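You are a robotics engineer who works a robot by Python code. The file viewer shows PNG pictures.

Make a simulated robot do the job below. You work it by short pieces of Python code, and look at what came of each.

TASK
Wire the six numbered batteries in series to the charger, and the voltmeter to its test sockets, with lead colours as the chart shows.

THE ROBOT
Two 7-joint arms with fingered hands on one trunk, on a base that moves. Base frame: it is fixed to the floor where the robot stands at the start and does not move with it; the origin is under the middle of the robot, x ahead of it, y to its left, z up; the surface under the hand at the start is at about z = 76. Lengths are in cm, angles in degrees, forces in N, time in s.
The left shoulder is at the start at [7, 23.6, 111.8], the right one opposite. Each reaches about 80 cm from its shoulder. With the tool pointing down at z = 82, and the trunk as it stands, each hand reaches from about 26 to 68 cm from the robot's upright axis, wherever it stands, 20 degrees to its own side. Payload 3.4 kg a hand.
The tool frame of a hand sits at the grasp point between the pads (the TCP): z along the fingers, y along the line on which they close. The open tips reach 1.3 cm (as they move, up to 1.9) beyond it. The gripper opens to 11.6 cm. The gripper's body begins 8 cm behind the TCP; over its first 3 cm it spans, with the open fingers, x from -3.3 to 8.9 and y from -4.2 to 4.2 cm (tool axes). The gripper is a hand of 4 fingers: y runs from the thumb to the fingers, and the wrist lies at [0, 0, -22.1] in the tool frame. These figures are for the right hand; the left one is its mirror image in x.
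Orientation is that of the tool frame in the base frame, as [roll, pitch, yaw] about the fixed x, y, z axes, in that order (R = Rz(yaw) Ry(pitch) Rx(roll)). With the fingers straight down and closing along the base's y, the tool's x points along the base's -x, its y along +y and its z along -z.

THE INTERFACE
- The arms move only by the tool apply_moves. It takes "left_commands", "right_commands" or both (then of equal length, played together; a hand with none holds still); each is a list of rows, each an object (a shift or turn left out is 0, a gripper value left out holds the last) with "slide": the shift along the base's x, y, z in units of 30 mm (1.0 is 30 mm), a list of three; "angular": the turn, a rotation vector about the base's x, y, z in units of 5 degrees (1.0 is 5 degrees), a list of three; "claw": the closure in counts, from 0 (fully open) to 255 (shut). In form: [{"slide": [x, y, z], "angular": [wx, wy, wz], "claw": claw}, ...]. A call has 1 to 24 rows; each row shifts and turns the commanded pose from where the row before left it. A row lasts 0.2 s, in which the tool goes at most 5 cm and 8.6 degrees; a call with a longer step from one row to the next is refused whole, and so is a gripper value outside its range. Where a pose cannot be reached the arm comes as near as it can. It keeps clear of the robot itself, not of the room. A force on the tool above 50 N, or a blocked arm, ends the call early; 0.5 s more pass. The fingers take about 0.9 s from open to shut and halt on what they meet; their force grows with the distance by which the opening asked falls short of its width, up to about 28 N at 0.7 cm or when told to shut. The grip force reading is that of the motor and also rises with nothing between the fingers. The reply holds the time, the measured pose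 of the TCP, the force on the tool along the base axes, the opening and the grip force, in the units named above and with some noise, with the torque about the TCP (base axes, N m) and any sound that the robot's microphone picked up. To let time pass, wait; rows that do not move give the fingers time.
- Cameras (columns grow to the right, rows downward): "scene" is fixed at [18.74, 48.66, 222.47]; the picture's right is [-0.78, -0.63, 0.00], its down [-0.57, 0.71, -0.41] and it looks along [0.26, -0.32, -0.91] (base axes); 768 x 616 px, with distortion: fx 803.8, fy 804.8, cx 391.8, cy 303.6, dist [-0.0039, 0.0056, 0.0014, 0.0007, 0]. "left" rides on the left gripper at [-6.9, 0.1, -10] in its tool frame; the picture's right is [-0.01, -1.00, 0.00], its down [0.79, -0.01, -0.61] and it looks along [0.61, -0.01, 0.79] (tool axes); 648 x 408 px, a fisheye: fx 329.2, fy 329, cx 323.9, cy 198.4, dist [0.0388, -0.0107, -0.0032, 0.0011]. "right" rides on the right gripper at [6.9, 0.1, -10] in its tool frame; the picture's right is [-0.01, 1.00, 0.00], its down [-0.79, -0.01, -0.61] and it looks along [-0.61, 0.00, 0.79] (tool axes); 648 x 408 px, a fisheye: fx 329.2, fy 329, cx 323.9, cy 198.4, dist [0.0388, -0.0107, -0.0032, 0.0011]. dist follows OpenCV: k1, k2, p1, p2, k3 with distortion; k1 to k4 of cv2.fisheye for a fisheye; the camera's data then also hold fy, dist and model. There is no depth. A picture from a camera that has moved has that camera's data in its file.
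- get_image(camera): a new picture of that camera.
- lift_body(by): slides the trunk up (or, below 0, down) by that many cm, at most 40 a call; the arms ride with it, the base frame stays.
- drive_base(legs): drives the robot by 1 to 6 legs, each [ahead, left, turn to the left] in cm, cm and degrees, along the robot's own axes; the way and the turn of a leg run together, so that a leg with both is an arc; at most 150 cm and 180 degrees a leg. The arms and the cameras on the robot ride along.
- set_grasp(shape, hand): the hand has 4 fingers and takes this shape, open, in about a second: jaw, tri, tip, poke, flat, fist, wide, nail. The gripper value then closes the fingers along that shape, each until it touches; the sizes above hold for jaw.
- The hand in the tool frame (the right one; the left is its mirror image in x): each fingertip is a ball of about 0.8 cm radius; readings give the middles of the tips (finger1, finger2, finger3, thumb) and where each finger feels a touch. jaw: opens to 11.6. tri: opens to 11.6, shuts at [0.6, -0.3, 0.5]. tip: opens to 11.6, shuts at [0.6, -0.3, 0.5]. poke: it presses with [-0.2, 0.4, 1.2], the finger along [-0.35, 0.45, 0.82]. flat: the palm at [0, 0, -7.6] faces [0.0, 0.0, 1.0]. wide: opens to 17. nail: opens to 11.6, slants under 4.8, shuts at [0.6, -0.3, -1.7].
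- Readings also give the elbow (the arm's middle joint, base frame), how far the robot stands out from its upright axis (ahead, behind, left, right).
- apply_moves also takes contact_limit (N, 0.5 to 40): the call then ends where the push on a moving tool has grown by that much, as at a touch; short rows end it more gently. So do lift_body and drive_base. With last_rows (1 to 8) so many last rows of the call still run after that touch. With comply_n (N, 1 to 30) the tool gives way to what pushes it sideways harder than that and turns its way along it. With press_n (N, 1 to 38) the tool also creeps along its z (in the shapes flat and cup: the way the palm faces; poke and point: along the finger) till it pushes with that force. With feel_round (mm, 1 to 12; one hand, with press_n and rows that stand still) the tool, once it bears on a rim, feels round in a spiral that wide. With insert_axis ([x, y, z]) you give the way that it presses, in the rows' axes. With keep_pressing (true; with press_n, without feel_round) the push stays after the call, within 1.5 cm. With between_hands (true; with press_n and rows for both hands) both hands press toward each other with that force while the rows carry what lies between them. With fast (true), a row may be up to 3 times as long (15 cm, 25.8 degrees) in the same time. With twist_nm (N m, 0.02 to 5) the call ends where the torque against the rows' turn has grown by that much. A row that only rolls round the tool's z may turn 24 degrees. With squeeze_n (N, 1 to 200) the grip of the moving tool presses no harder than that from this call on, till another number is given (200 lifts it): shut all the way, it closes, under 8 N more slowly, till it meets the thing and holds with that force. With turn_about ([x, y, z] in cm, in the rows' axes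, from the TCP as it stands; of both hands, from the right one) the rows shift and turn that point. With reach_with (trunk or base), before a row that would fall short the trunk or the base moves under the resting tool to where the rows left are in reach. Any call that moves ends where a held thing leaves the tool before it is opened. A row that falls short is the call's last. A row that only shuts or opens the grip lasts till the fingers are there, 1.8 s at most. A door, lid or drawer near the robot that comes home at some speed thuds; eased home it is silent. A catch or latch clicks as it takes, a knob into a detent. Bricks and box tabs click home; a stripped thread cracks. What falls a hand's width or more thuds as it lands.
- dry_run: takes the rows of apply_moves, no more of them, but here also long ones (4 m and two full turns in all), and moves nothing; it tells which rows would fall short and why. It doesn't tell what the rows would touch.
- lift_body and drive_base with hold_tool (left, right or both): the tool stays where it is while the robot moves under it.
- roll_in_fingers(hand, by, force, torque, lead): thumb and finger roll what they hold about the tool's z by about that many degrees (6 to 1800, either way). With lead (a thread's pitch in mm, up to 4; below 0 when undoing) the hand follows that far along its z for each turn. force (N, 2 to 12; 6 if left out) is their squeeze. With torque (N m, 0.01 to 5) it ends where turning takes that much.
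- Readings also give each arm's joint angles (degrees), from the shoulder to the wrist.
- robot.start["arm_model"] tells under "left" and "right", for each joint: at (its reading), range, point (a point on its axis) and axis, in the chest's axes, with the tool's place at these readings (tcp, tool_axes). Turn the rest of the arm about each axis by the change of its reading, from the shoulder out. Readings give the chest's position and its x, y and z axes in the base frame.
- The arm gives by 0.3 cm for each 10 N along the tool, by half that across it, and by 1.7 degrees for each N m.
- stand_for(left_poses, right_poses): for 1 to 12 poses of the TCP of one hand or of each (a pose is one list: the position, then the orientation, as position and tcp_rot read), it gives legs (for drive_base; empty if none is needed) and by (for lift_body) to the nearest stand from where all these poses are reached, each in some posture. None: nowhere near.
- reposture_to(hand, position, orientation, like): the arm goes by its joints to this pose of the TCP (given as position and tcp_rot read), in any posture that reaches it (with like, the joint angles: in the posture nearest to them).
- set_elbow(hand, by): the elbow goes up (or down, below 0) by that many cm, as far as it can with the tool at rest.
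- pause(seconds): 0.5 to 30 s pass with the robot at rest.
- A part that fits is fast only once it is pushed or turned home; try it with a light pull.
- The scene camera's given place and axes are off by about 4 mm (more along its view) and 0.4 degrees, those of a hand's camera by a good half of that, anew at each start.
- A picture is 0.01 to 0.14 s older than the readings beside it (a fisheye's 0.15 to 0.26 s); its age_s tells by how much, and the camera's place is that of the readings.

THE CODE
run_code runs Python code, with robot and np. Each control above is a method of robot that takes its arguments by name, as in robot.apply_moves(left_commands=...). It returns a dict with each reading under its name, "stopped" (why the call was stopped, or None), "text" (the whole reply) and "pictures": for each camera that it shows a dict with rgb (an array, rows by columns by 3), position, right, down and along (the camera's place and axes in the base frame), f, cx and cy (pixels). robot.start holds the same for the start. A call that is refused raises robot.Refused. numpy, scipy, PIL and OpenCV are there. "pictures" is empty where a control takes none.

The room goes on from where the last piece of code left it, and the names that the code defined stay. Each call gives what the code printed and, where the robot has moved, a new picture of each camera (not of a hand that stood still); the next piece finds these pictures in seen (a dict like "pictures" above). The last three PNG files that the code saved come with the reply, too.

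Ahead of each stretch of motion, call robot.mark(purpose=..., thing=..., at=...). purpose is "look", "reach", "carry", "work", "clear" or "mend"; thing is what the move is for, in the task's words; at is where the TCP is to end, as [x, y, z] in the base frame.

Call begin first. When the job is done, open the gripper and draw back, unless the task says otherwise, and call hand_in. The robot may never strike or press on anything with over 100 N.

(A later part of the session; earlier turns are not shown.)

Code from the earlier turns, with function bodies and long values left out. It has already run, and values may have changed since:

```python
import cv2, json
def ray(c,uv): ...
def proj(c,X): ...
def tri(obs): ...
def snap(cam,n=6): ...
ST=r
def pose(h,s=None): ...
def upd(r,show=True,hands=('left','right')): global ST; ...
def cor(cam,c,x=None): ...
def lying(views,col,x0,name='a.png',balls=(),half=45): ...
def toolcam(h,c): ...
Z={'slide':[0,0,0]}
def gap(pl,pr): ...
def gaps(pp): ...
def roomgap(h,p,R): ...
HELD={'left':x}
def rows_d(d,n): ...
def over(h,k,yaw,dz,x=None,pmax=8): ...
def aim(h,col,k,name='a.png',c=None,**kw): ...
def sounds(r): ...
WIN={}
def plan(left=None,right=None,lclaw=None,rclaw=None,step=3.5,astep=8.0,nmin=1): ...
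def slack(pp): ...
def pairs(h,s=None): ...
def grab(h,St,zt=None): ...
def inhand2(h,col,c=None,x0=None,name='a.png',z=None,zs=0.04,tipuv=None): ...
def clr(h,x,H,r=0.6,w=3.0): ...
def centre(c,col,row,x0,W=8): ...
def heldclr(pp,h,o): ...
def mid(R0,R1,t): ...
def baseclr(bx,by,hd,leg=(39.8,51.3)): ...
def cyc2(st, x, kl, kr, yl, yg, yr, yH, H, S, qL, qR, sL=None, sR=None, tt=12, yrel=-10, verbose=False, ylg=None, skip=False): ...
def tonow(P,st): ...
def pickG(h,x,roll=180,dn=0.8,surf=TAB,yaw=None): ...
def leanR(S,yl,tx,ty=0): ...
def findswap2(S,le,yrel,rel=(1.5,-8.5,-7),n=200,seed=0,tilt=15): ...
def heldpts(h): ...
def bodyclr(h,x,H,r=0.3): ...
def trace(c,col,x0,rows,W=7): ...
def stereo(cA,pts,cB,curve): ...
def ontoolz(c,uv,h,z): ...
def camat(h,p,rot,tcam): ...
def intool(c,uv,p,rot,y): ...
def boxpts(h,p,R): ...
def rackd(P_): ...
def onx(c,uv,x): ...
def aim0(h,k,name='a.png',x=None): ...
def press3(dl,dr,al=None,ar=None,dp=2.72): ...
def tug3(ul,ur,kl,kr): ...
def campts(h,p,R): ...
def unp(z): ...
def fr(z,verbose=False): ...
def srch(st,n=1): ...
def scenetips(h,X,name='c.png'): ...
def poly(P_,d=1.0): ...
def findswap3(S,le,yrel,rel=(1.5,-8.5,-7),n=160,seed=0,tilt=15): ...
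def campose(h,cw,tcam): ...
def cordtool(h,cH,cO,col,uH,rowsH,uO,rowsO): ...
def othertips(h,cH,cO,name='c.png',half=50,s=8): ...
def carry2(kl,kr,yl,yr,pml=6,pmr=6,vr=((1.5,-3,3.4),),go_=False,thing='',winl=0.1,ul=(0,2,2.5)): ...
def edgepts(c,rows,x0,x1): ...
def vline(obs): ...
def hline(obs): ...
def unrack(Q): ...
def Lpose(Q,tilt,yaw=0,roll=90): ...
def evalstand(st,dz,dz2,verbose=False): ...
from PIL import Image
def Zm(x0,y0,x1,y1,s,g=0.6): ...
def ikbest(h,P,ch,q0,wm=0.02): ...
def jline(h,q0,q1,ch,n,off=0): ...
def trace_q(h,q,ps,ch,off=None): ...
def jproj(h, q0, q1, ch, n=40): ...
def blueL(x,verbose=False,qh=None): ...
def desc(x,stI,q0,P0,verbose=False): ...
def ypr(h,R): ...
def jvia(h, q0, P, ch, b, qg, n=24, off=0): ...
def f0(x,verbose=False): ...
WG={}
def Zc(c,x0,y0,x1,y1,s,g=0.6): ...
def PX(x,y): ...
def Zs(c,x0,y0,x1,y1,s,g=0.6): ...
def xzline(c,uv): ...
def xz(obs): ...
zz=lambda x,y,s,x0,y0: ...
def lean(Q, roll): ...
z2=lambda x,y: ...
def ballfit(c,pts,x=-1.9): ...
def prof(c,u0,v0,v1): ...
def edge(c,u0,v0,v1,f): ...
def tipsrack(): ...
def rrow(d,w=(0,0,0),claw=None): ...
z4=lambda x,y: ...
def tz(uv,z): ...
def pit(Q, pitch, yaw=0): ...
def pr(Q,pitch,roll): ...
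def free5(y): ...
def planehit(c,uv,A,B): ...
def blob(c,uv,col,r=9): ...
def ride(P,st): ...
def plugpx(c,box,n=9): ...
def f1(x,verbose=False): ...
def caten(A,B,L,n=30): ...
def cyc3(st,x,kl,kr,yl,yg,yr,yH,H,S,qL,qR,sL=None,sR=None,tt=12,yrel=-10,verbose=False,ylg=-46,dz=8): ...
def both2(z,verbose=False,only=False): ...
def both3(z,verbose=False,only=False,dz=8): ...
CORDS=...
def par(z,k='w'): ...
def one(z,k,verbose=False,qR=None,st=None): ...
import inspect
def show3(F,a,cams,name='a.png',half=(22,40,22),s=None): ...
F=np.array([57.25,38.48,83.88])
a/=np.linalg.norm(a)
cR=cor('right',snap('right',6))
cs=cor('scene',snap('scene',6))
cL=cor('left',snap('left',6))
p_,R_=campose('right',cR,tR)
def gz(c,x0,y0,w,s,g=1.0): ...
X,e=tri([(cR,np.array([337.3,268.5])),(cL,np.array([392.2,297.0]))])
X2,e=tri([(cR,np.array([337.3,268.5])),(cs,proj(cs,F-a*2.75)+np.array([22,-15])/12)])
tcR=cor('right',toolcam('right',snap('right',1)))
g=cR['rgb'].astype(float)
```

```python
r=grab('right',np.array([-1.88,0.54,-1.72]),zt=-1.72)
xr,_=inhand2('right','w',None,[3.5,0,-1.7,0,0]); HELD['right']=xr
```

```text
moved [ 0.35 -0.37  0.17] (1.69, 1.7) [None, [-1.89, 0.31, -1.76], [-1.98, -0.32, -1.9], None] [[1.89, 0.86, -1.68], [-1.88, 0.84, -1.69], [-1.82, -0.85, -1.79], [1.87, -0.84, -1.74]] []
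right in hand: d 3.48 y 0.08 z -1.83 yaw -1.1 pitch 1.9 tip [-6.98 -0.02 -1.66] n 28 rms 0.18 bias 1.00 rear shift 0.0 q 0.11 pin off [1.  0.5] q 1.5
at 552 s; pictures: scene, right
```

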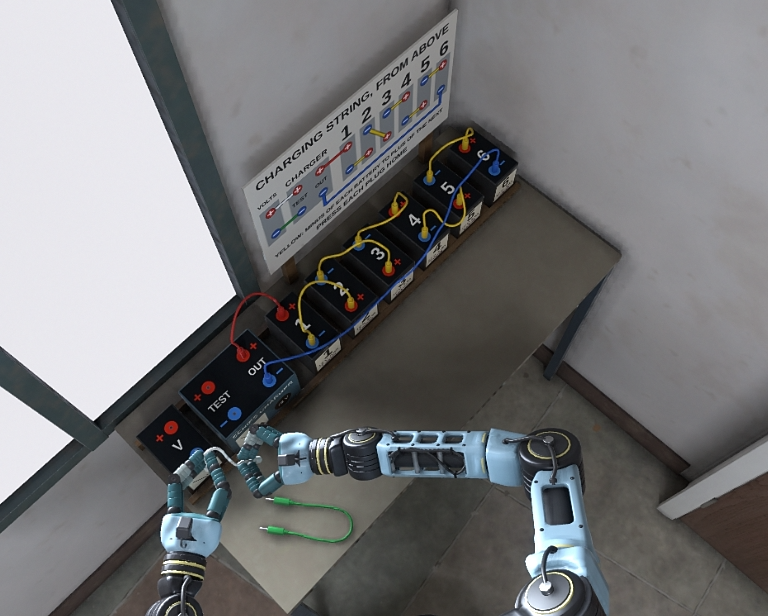

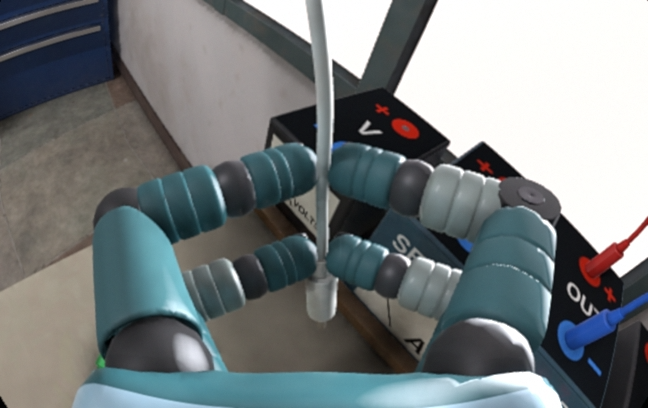

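```python
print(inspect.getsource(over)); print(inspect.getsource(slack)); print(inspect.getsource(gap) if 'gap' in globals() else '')
print(HELD)
carry2('V+','T+',-55,3.5,vr=((1.2,-2.5,5.2),(7,-4.5,7.0)),go_=False,winl=0.1,ul=(0,2,2.5))
```

```text
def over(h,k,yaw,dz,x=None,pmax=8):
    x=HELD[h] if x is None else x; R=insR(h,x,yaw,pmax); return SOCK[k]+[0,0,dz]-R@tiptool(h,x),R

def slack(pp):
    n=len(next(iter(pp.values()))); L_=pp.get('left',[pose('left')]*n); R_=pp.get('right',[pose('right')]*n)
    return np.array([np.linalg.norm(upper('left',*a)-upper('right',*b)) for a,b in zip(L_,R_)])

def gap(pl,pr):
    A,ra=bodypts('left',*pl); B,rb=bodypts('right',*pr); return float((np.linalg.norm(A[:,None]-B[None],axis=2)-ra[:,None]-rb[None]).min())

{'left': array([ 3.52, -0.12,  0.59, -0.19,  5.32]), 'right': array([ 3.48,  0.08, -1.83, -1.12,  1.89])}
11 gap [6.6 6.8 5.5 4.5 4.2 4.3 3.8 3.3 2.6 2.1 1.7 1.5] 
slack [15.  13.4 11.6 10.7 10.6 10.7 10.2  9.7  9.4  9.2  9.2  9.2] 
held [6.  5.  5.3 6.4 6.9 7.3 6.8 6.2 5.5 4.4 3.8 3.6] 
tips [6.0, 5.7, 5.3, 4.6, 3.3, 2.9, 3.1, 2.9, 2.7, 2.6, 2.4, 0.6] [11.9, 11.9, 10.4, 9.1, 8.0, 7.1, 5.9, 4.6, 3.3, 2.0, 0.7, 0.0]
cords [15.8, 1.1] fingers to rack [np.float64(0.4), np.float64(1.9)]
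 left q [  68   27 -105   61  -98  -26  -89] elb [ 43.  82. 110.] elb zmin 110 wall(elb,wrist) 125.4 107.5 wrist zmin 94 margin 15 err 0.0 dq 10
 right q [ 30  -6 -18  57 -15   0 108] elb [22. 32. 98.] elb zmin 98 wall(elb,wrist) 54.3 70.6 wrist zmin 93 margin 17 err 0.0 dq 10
at 552 s; pictures: none, as the robot has not moved
```

```python
def chk(kl,kr,yl,yr,vr,ul=(0,2,2.5),winl=0.1,pml=6,pmr=6):
    eL=over('left',kl,yl,0.6,pmax=pml); eR=over('right',kr,yr,0.6,pmax=pmr); pR,RR=pose('right'); pL,RL=pose('left')
    Wr=[(pR+v,mid(RR,eR[1],0.4*(i+1)/len(vr))) for i,v in enumerate(np.array(vr))]+[(eR[0]+[0,0,1.8],eR[1]),eR]
    Wl=[((pL+eL[0])/2+ul,mid(RL,eL[1],0.5)),(eL[0]+[0,0,2],eL[1]),eL]; win={'left':(winl,1)}
    WIN.update(win); out,pp,n=plan(Wl,Wr,step=2.3,astep=5.5); WIN.clear()
    print('fing',[clr('right',x,CORDS,0.5,w=0.2) for x in pp['right']]); print('body',[round(bodyclr('right',x,CORDS),1) for x in pp['right']]); print('gap',gaps(pp).round(1)); print('room',[round(roomgap('right',*x),1) for x in pp['right']],[round(roomgap('left',*x),1) for x in pp['left']])
    print('pressed',clr('right',(eR[0]-[0,0,2.3],eR[1]),CORDS,0.5,w=0.2),clr('right',(eR[0]-[0,0,2.3],eR[1]),CORDS,0.5,w=1.5),bodyclr('right',(eR[0]-[0,0,2.3],eR[1]),CORDS))
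    return pp
pp=chk('V+','T+',-55,3.5,((1.2,-2.5,5.2),(7,-4.5,7.0)))
pp=chk('V+','T+',-56,2,((1.2,-1.5,5.2),(7,-3.5,7.0)),ul=(0,2.5,3))
```

```text
fing [6.9, 6.2, 5.7, 5.0, 3.6, 2.5, 1.9, 1.8, 1.9, 2.2, 1.3, 1.1]
body [7.1, 6.4, 5.9, 5.2, 3.8, 2.7, 2.1, 2.0, 2.1, 2.4, 1.5, 1.3]
gap [6.6 6.8 5.5 4.5 4.2 4.3 3.8 3.3 2.6 2.1 1.7 1.5]
room [3.7, 4.9, 6.1, 6.7, 6.6, 6.5, 6.6, 5.9, 5.5, 5.0, 4.7, 2.9] [15.5, 15.5, 14.2, 13.1, 12.0, 11.1, 9.8, 8.4, 6.8, 5.5, 4.1, 2.1]
pressed 1.0 1.0 1.2
fing [6.9, 6.4, 6.2, 5.5, 4.2, 3.3, 2.6, 2.3, 2.3, 2.5, 1.5, 1.2]
body [7.1, 6.6, 6.4, 5.7, 4.4, 3.5, 2.8, 2.5, 2.5, 2.7, 1.7, 1.4]
gap [6.6 6.4 5.1 4.  3.8 4.  3.3 2.9 2.4 1.9 1.5 1.4]
room [3.7, 5.1, 6.3, 6.7, 6.6, 6.6, 6.5, 5.8, 5.5, 5.0, 4.7, 2.9] [15.5, 15.5, 14.3, 13.3, 12.3, 11.5, 10.1, 8.7, 7.1, 5.6, 4.2, 2.2]
pressed 1.2 1.2 1.4
at 552 s; pictures: none, as the robot has not moved
```

```python
r=carry2('V+','T+',-55,3,vr=((1.2,-2,5.2),(7,-4,7.0)),go_=True,thing='white lead to voltmeter + and TEST +',winl=0.1,ul=(0,2.3,2.8))
print(pairs('left'),pairs('right'),sounds(r))
dl,al=aim('left','w','V+','a.png'); dr,ar=aim('right','w','T+','b.png')
```

```text
11 gap [6.6 6.6 5.3 4.3 4.1 4.2 3.5 3.1 2.5 2.1 1.6 1.5] 
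slack [15.  13.3 11.4 10.6 10.5 10.7 10.1  9.6  9.3  9.1  9.2  9.2] 
held [6.  4.9 5.1 6.1 6.7 7.2 6.6 6.  5.3 4.3 3.7 3.5] 
tips [6.0, 5.7, 5.3, 4.6, 3.2, 2.9, 3.1, 2.9, 2.7, 2.6, 2.4, 0.6] [11.9, 11.9, 10.5, 9.2, 8.2, 7.4, 6.1, 4.7, 3.4, 2.0, 0.7, 0.0]
cords [15.8, 1.1] fingers to rack [np.float64(0.4), np.float64(1.9)]
 left q [  68   27 -105   61  -98  -26  -89] elb [ 43.  82. 110.] elb zmin 110 wall(elb,wrist) 125.4 107.5 wrist zmin 94 margin 15 err 0.0 dq 10
 right q [ 30  -7 -17  57 -16   0 108] elb [22. 32. 98.] elb zmin 98 wall(elb,wrist) 54.5 71.0 wrist zmin 93 margin 16 err 0.0 dq 10
 rows 11 hand gap 1.5
t 555.6 stopped: None
  left p [73.24, 44.31, 91.87] rot [174.9, 84.6, 120.0] F [-0.2, 0.1, 0.2] T [-0.01, 0.01, 0.02] w 0.02 gf 15.0
     q [67.6, 27.4, -104.7, 62.4, -97.8, -25.8, -90.4] elb [42.97, 81.65, 109.83] tips [[-1.84, 0.9, 0.66], [1.93, 0.85, 0.52], [1.94, -0.77, 0.49], [-1.88, -0.77, 0.63]]
  right p [74.61, 35.01, 93.52] rot [140.4, -87.6, 42.4] F [0.3, 0.0, -0.4] T [-0.02, -0.06, -0.01] w 0.0 gf 15.2
     q [29.6, -7.0, -16.7, 58.1, -13.1, 0.0, 103.7] elb [22.05, 32.22, 97.84] tips [[1.89, 0.86, -1.68], [-1.88, 0.84, -1.69], [-1.82, -0.85, -1.79], [1.87, -0.84, -1.74]]
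    left_mean force: [0.17, 0.27, -0.18]
    left_touch: [-, [1.89, 0.33, 0.67], [2.0, -0.26, 0.71], -]
    right_mean force: [0.15, -0.27, -0.22]
    right_touch: [-, [-1.87, 0.29, -1.82], [-2.0, -0.28, -1.82], -]
    left joints allow a turn about the tool's z of: [120.0, -260.0]
    right joints allow a turn about the tool's z of: [240.0, -360.0]
    stands out: [72.7, 26.3, 41.0, 29.4]
    chest position: [5.52, 57.03, 120.4]
(1.62, 1.67) (1.69, 1.7) []
left in hand: d 3.54 y -0.07 z 0.69 yaw 1.4 pitch 6.1 tip [7.01 0.06 1.24] n 26 rms 0.13 bias 0.57 rear shift 0.4 q 0.17 pin off [ 0.75 -0.75] q 1.4
tip [73.62 43.98 84.78] axis [ 0.04  0.01 -1.  ] socket seen (array([73.49, 43.72, 84.  ]), 1.2, 0.86) map [73.51 43.76 84.  ] => socket-tip [-0.12 -0.26 -0.78]
right in hand: d 3.44 y 0.08 z -1.82 yaw -0.5 pitch -0.3 tip [-6.94  0.04 -1.84] n 32 rms 0.21 bias 1.02 rear shift -0.4 q 0.23 pin off [-2.  -0.5] q 1.3
tip [72.29 34.51 86.66] axis [-0.04 -0.02 -1.  ] socket seen (array([72.53, 34.29, 86.01]), 1.21, 0.81) map [72.76 34.5  86.01] => socket-tip [ 0.24 -0.21 -0.65]
at 556 s; pictures: scene, right, left, a.png, b.png
```

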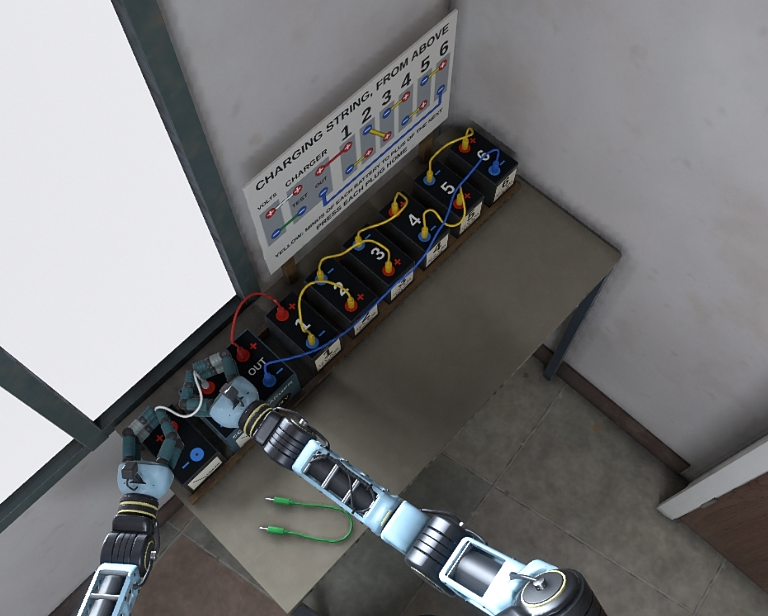

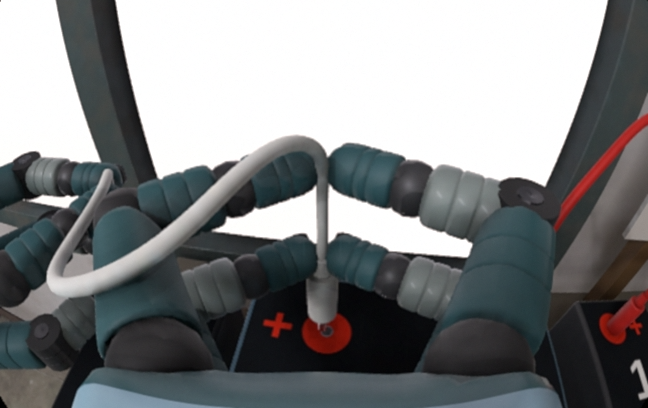

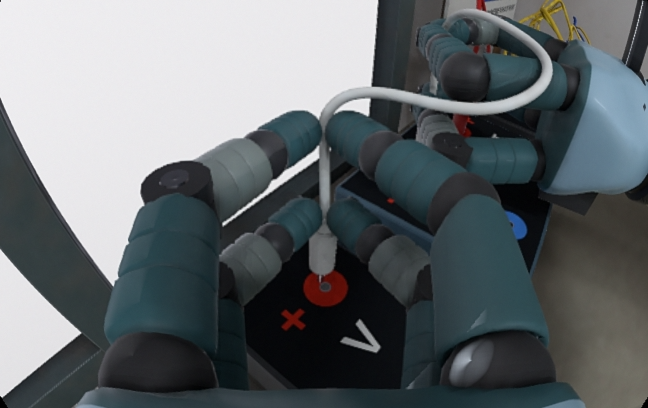

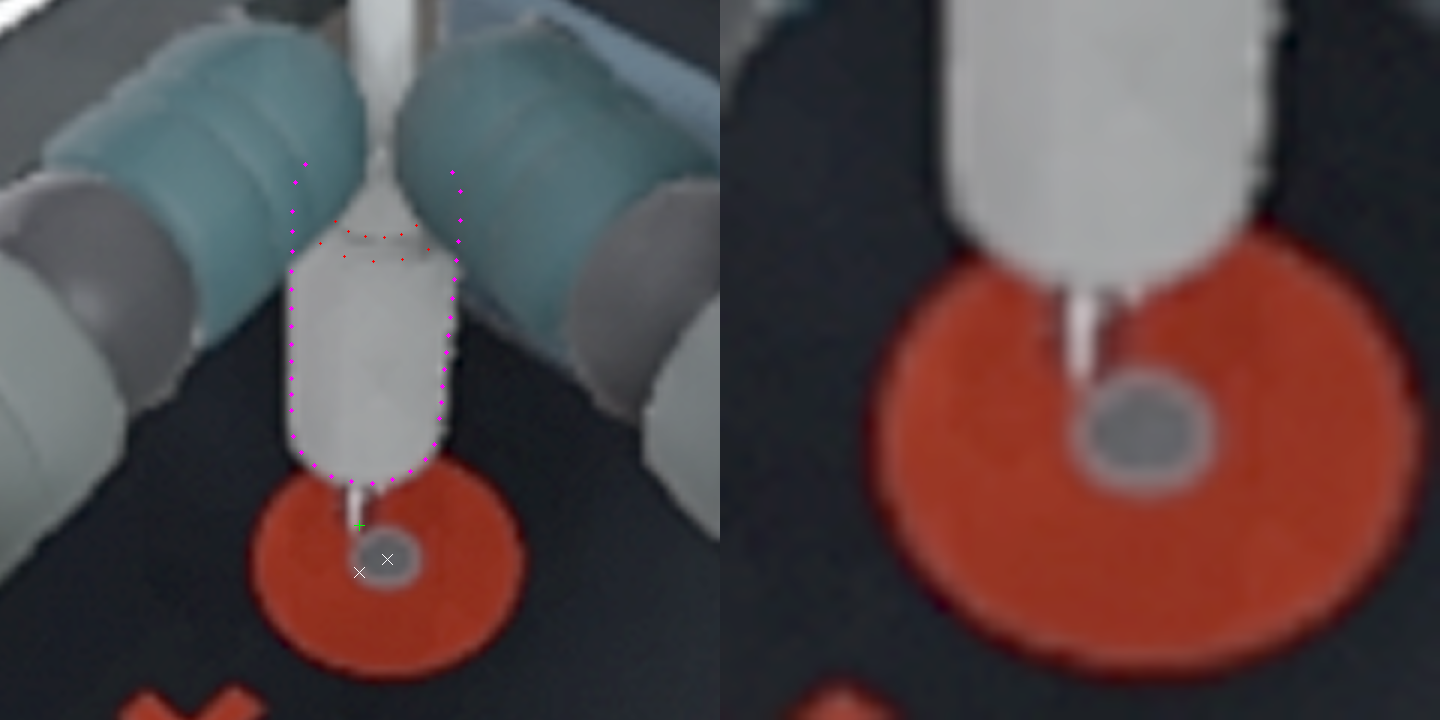

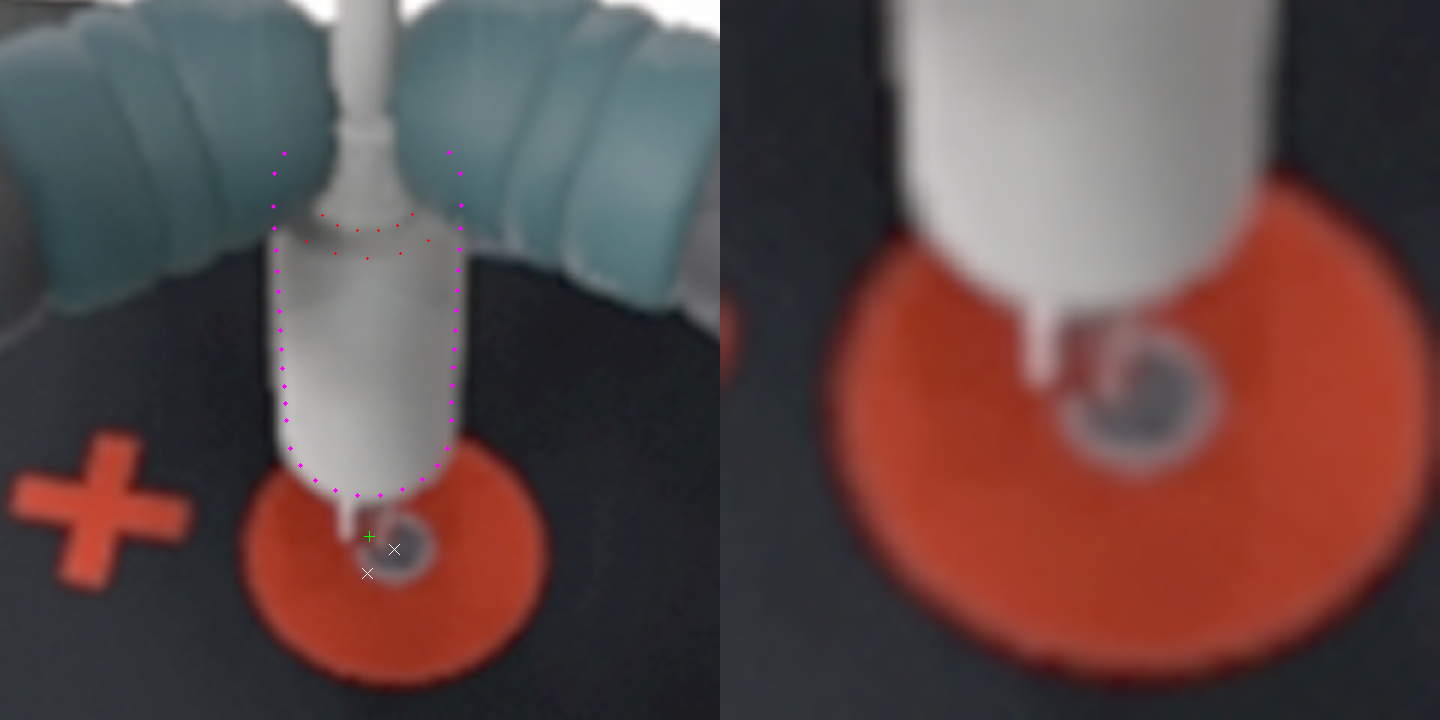

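```python
robot.mark(purpose='work',thing='press the white plugs home in voltmeter + and TEST +',at=(pose('left')[0]+[dl[0],dl[1],-2.7]).round(1).tolist())
r=press3(dl,dr,al,ar,dp=2.8)
```

```text
press: z 90.85 91.71 F [0.2, -0.6, 8.7] [-0.2, -0.6, 3.2] [0.0, 0.01, 0.05] [0.01, 0.06, 0.05] [] stopped in row 9 (left hand): the force on the tool changed by as much as was asked; the commanded pose now lies on the row's line, as far along as the tool got (1.62, 1.67) (1.69, 1.7)
at 558 s; pictures: scene, right, left
```

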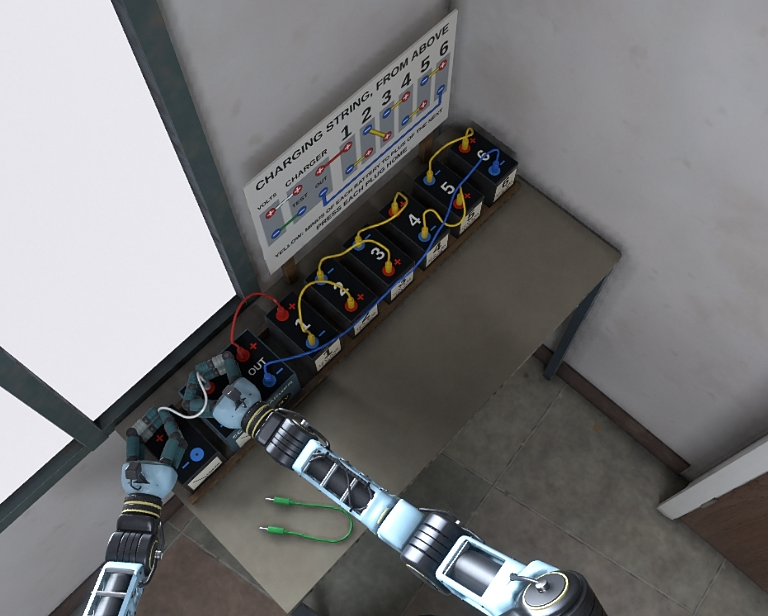

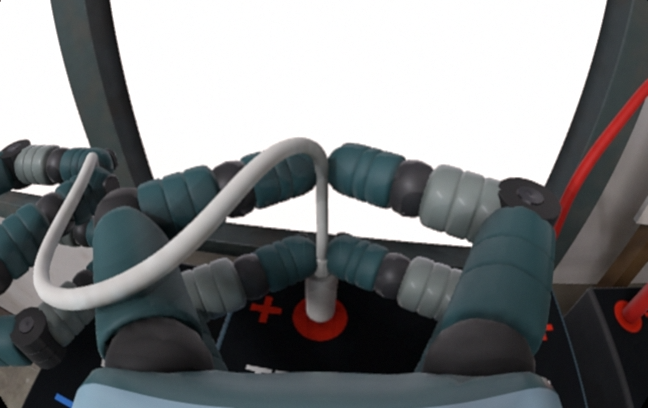

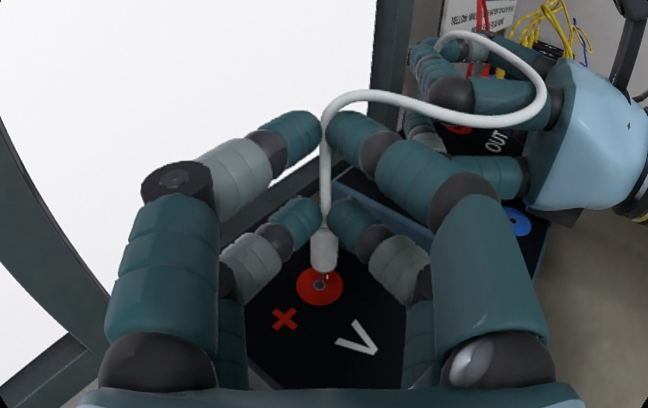

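```python
print(ST['left_position'],ST['left_ft_force'],ST.get('left_touch'),ST['left_fingertips'])
dl,al=aim('left','w','V+','a.png')
```

```text
[73.16, 43.94, 90.85] [0.2, -0.6, 8.7] [None, [1.88, 0.26, 0.8], [1.81, -0.32, 0.71], None] [[-1.84, 0.9, 0.66], [1.93, 0.85, 0.52], [1.94, -0.77, 0.49], [-1.88, -0.77, 0.63]]
left in hand: d 3.27 y -0.10 z 0.76 yaw 0.6 pitch 5.6 tip [ 6.75 -0.05  1.23] n 24 rms 0.17 bias 0.59 rear shift -2.8 q 0.12 pin off [ 2.25 -1.25] q 1.5
tip [73.45 43.48 84.1 ] axis [ 0.02 -0.01 -1.  ] socket seen (array([73.47, 43.77, 84.  ]), 1.19, 0.86) map [73.51 43.76 84.  ] => socket-tip [ 0.03  0.29 -0.1 ]
at 559 s; pictures: a.png
```

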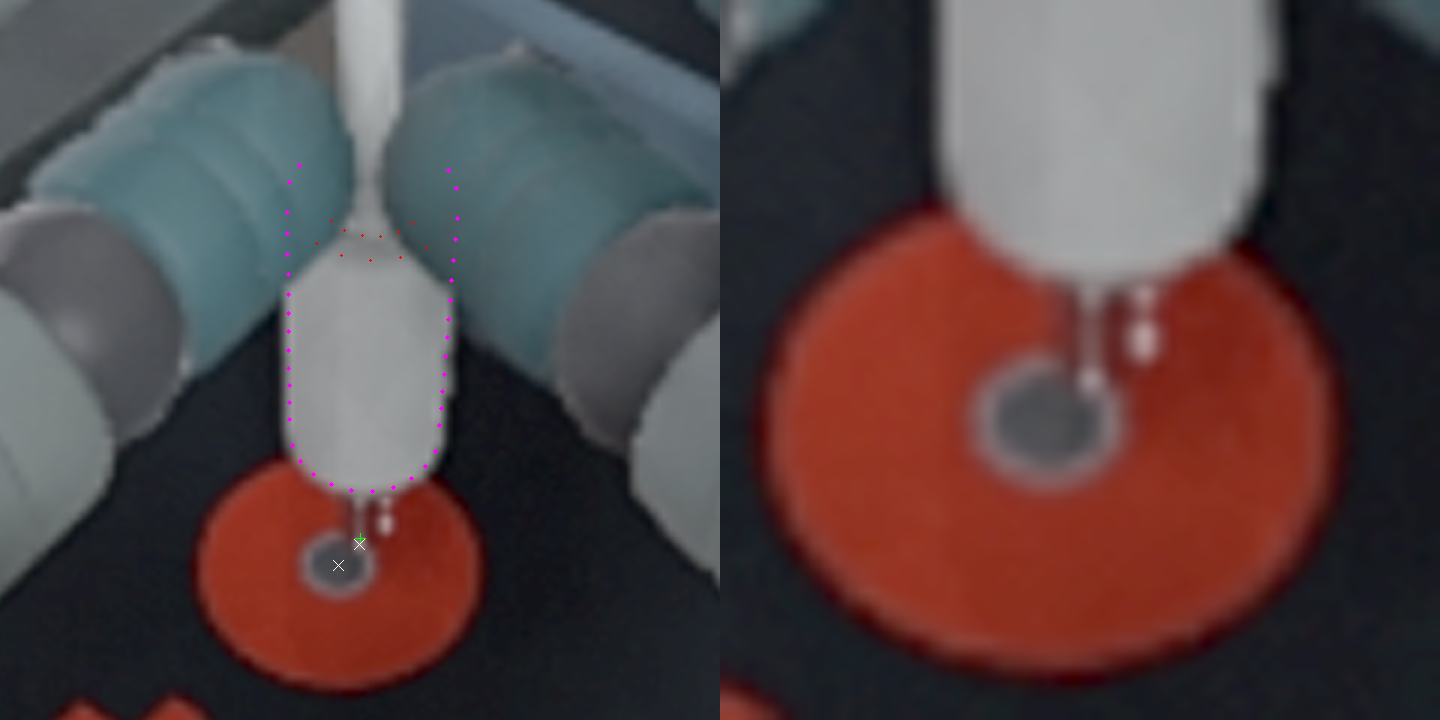

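```python
robot.mark(purpose='mend',thing='white plug at voltmeter +',at=(pose('left')[0]+[0.1,0.33,0.45]).round(1).tolist())
r=upd(robot.apply_moves(left_commands=rows_d([0,0,0.45],1)+rows_d([0.10,0.33,0],1)+[Z]*2),False)
print(r['left_position'],r['left_ft_force'],r['right_position'],r['right_ft_force'])
dl,al=aim('left','w','V+','a.png')
```

```text
[73.31, 44.26, 91.06] [0.9, 0.5, 1.6] [74.9, 34.57, 91.7] [0.3, 1.3, 3.0]
left in hand: d 3.43 y -0.12 z 0.77 yaw -1.1 pitch 7.9 tip [ 6.89 -0.21  1.46] n 24 rms 0.18 bias 0.71 rear shift -0.8 q 0.21 pin off [-1.75 -0.75] q 1.4
tip [73.46 43.52 84.05] axis [ 0.01 -0.05 -1.  ] socket seen (array([73.47, 43.84, 84.  ]), 1.19, 0.86) map [73.51 43.76 84.  ] => socket-tip [ 0.01  0.32 -0.05]
at 560 s; pictures: scene, left, a.png
```

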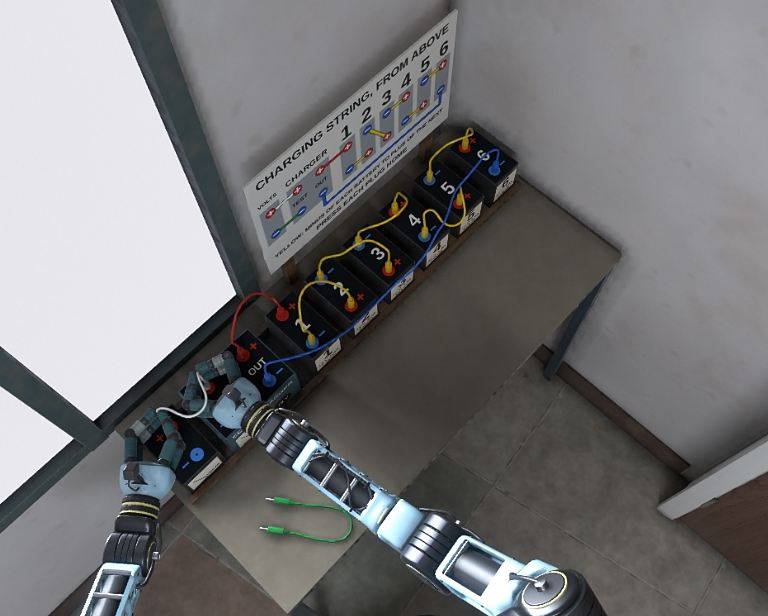

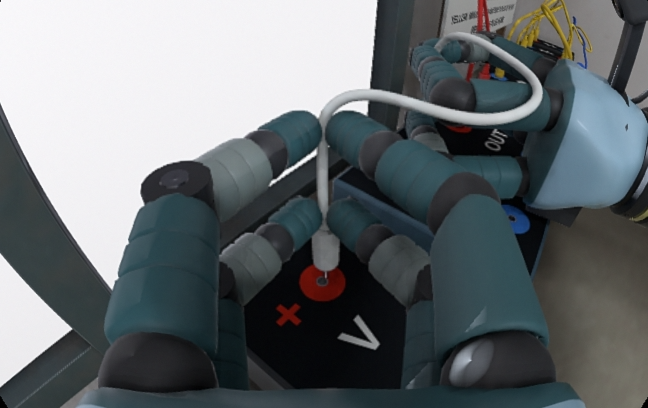

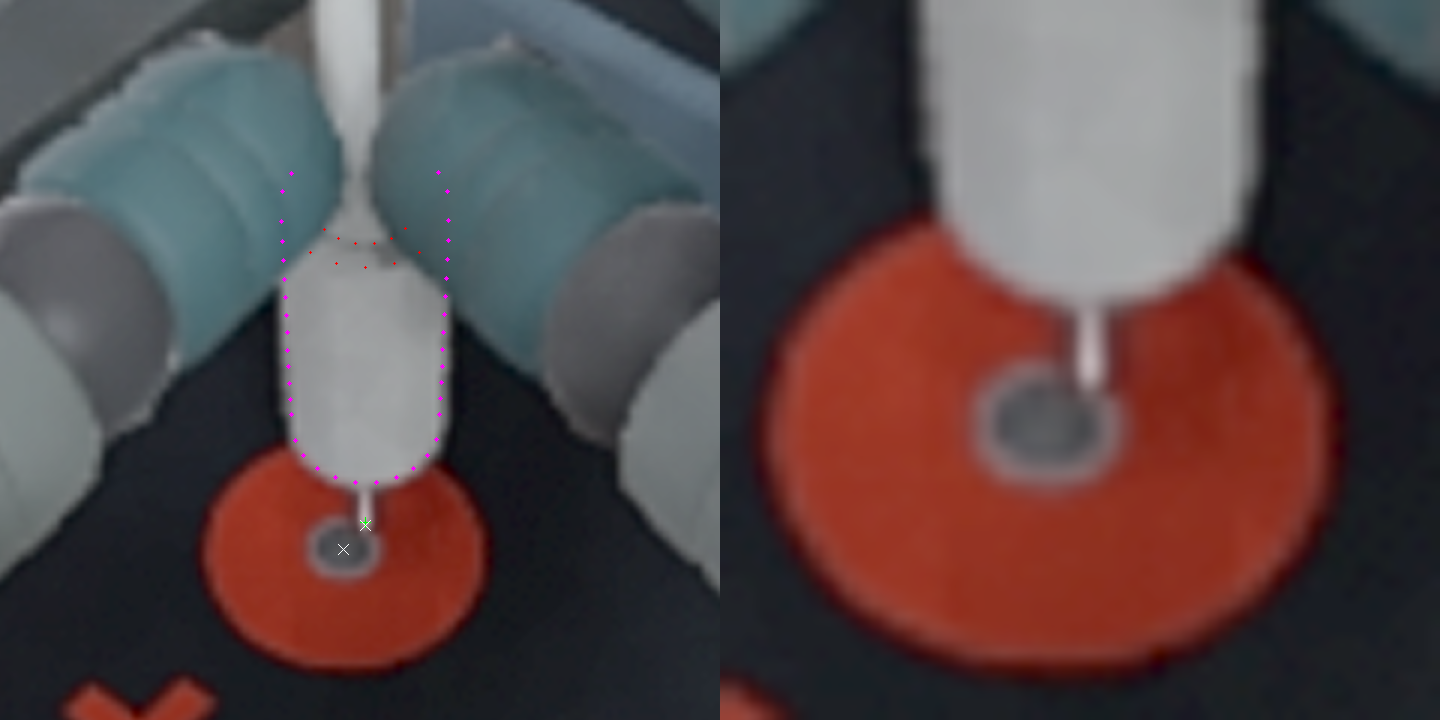

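```python
r=upd(robot.apply_moves(left_commands=rows_d([0,0,0.45],1)+[Z]*2),False)
print(r['left_position'],r['left_mean force'],r['right_position'],r['right_ft_force'])
dl,al=aim('left','w','V+','a.png')
```

```text
[73.29, 44.36, 91.4] [-0.15, 0.29, 0.14] [74.85, 34.63, 91.63] [0.1, 0.0, 4.1]
left in hand: d 3.46 y -0.08 z 0.78 yaw -0.3 pitch 6.8 tip [ 6.93 -0.11  1.38] n 24 rms 0.17 bias 0.72 rear shift -1.0 q 0.14 pin off [1. 0.] q 1.3
tip [73.47 43.69 84.28] axis [ 0.01 -0.03 -1.  ] socket seen (array([73.43, 43.78, 84.  ]), 1.19, 0.86) map [73.51 43.76 84.  ] => socket-tip [-0.04  0.09 -0.28]
at 560 s; pictures: scene, left, a.png
```

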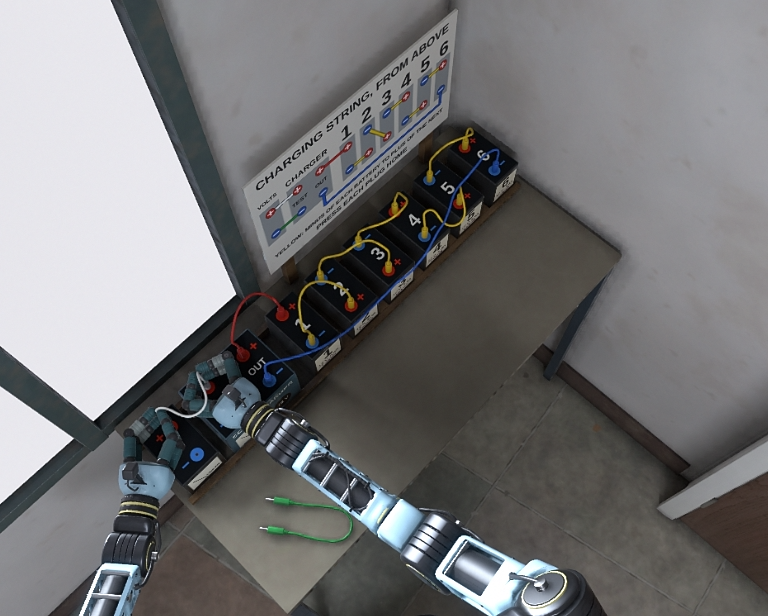

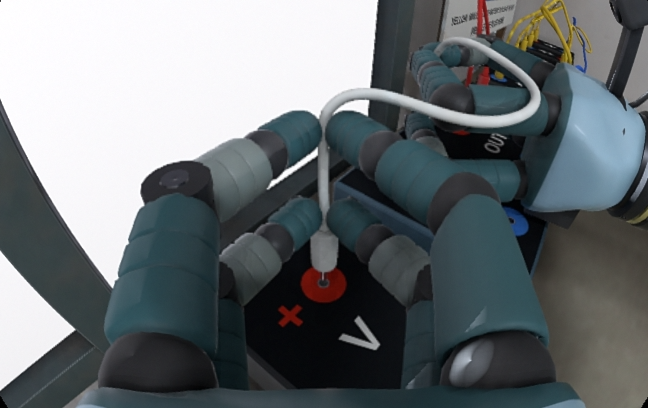

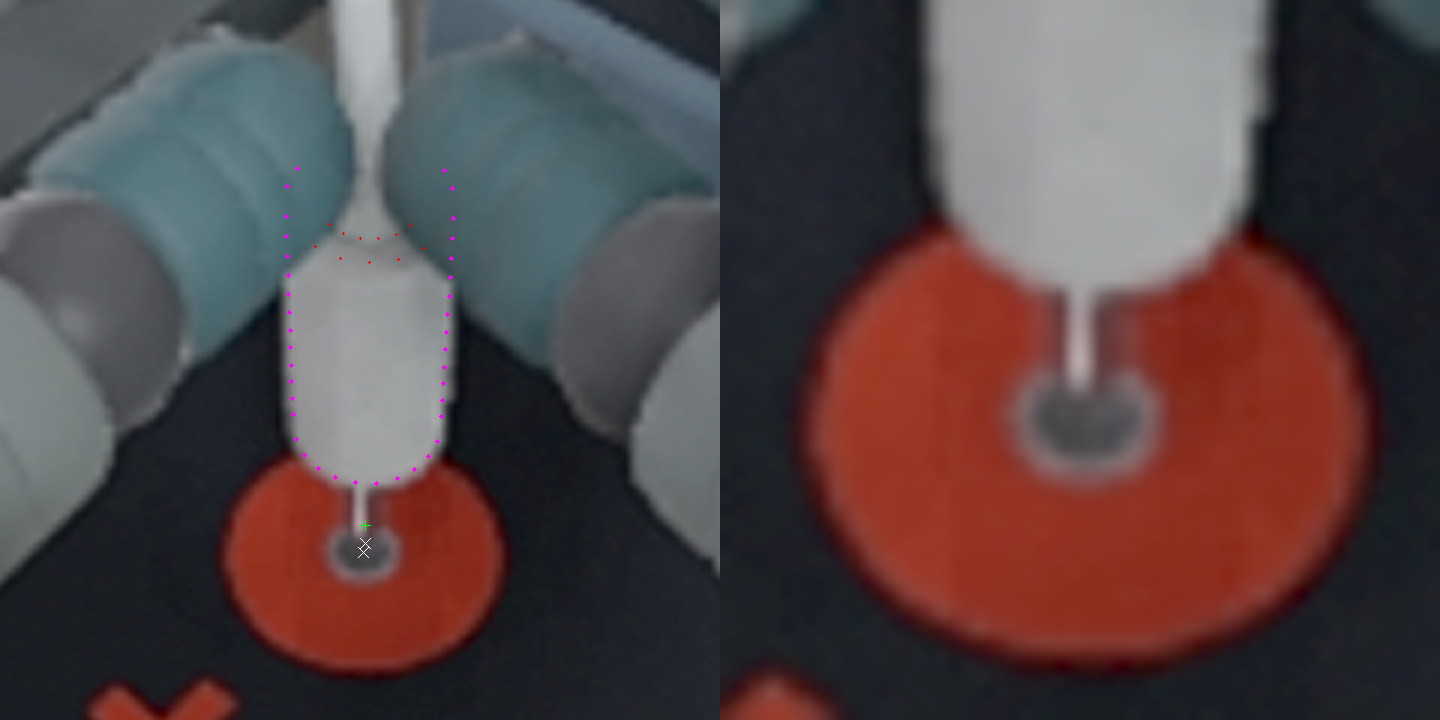

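```python
robot.mark(purpose='work',thing='press the white plugs home in voltmeter + and TEST +',at=(pose('left')[0]+[0,0.1,-2.3]).round(1).tolist())
L_=rows_d([-0.03,0.14,0],1)+rows_d([0,0,-0.65],2)+rows_d([0.02,-0.07,-2.45],7)
R_c=[Z]*6+rows_d([-0.05,-0.03,-1.35],4)
r=upd(robot.apply_moves(left_commands=L_,right_commands=R_c,contact_limit=23),False)
print('press: z',r['left_position'],r['right_position'],'F',r['left_ft_force'],r['right_ft_force'],sounds(r),r['stopped'],pairs('left'),pairs('right'))
```

```text
press: z [73.03, 44.38, 88.94] [74.83, 34.54, 91.01] F [1.1, 0.3, 17.3] [1.4, 1.6, 14.2] ['heard: snap, snap'] None (1.71, 1.84) (1.69, 1.7)
at 563 s; pictures: scene, right, left
```

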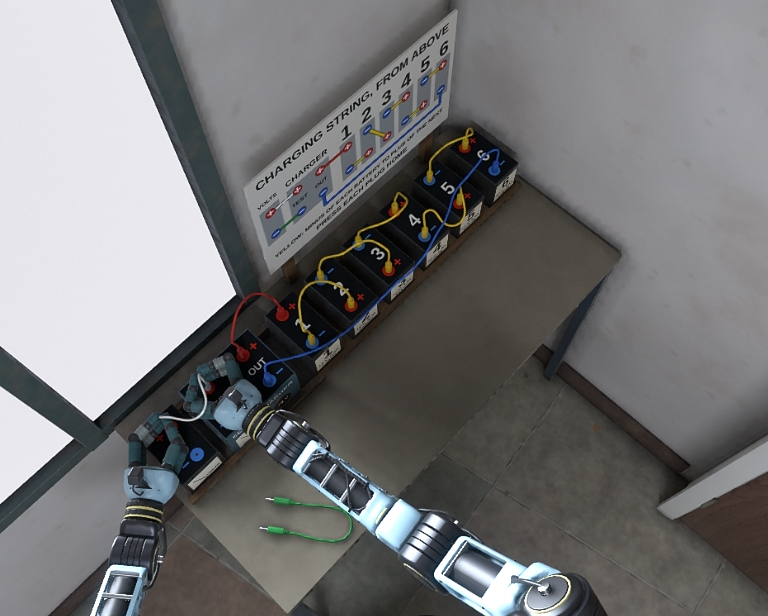

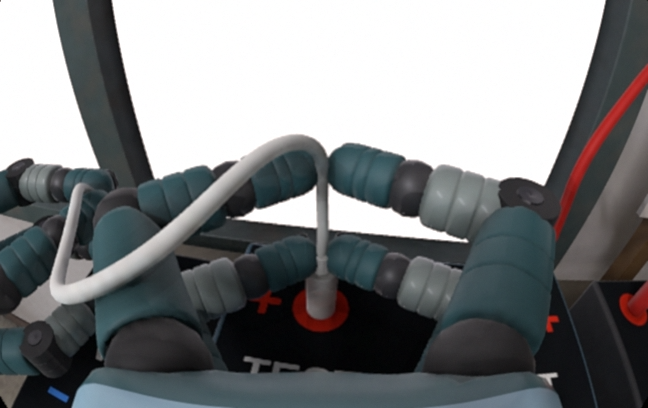

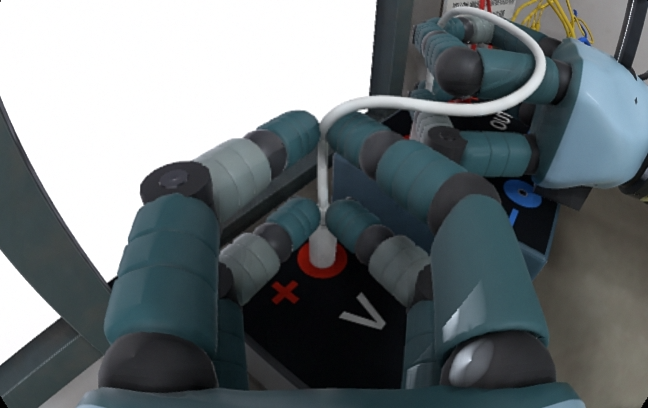

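```python
robot.mark(purpose='work',thing='light pull on the white plugs',at=(pose('left')[0]+[0,0,0.5]).round(1).tolist())
r=tug3(0.056*17.3+0.27,0.056*14.2+0.27,'V+','T+')
print(pairs('left'),pairs('right'))
```

```text
light pull [-2.0, 0.58, -1.81] [-0.09, 1.27, -1.51] [] [73.24, 44.31, 89.42] [74.85, 34.58, 91.15]
(1.58, 1.84) (1.69, 1.7)
at 564 s; pictures: scene, right, left, a.png
```

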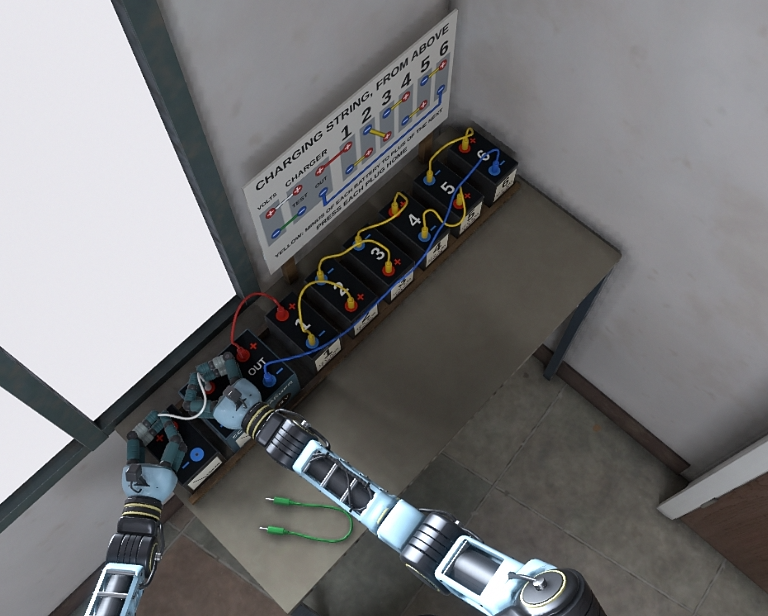

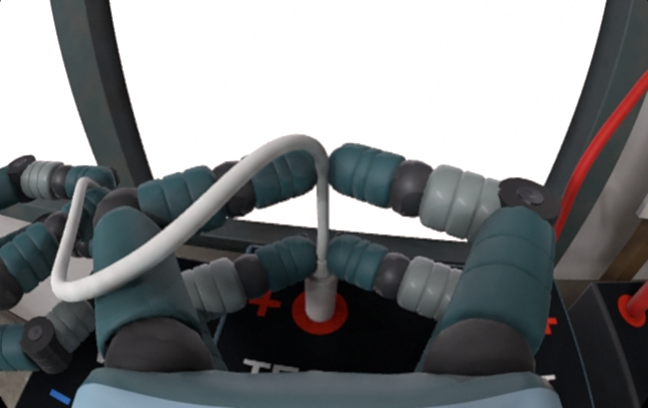

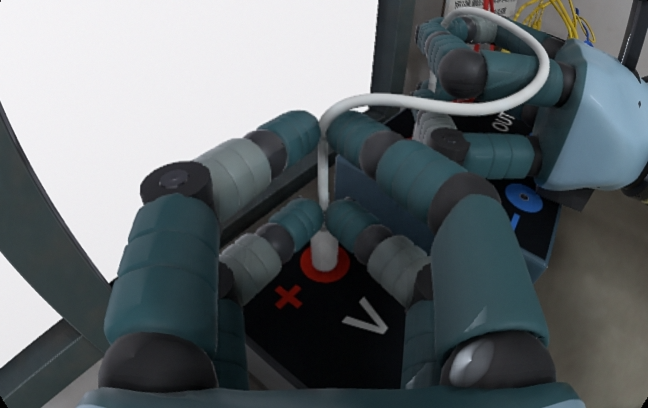

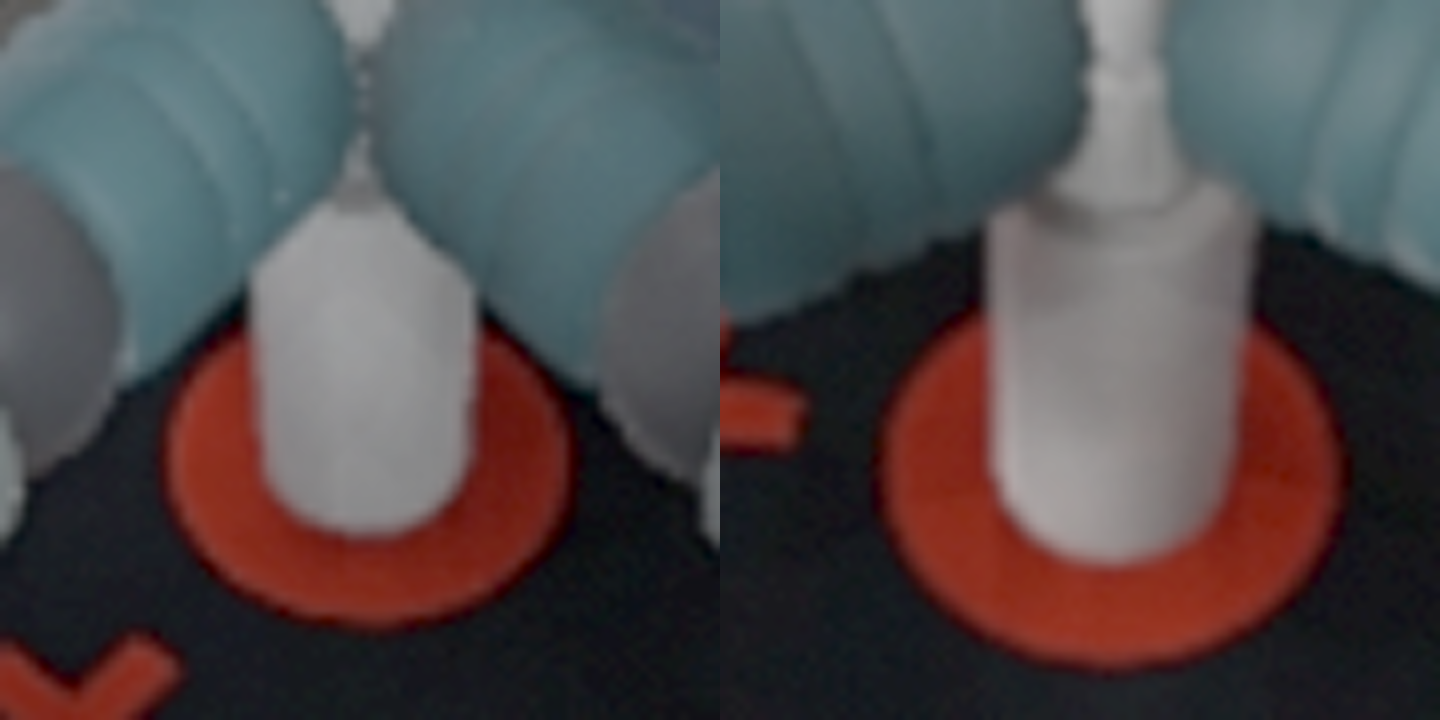

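```python
cs=cor('scene',snap('scene',8)); print(WG)
xg1=lying([cs],'g',WG['g1'],name='a.png') if 'name' in inspect.signature(lying).parameters else lying([cs],'g',WG['g1'])
print(xg1)
```

```text
{'w1': array([52.47, 29.3 , 43.93]), 'w2': array([49.65, 32.91, 38.42]), 'g1': array([52.49, 40.4 , 31.25]), 'g2': array([49.91, 44.87, 30.03])}
plug face [52.35 41.31 76.65] heading 31.4 n [38] rms 0.19
[52.35 41.31 31.42]
at 564 s; pictures: a.png
```

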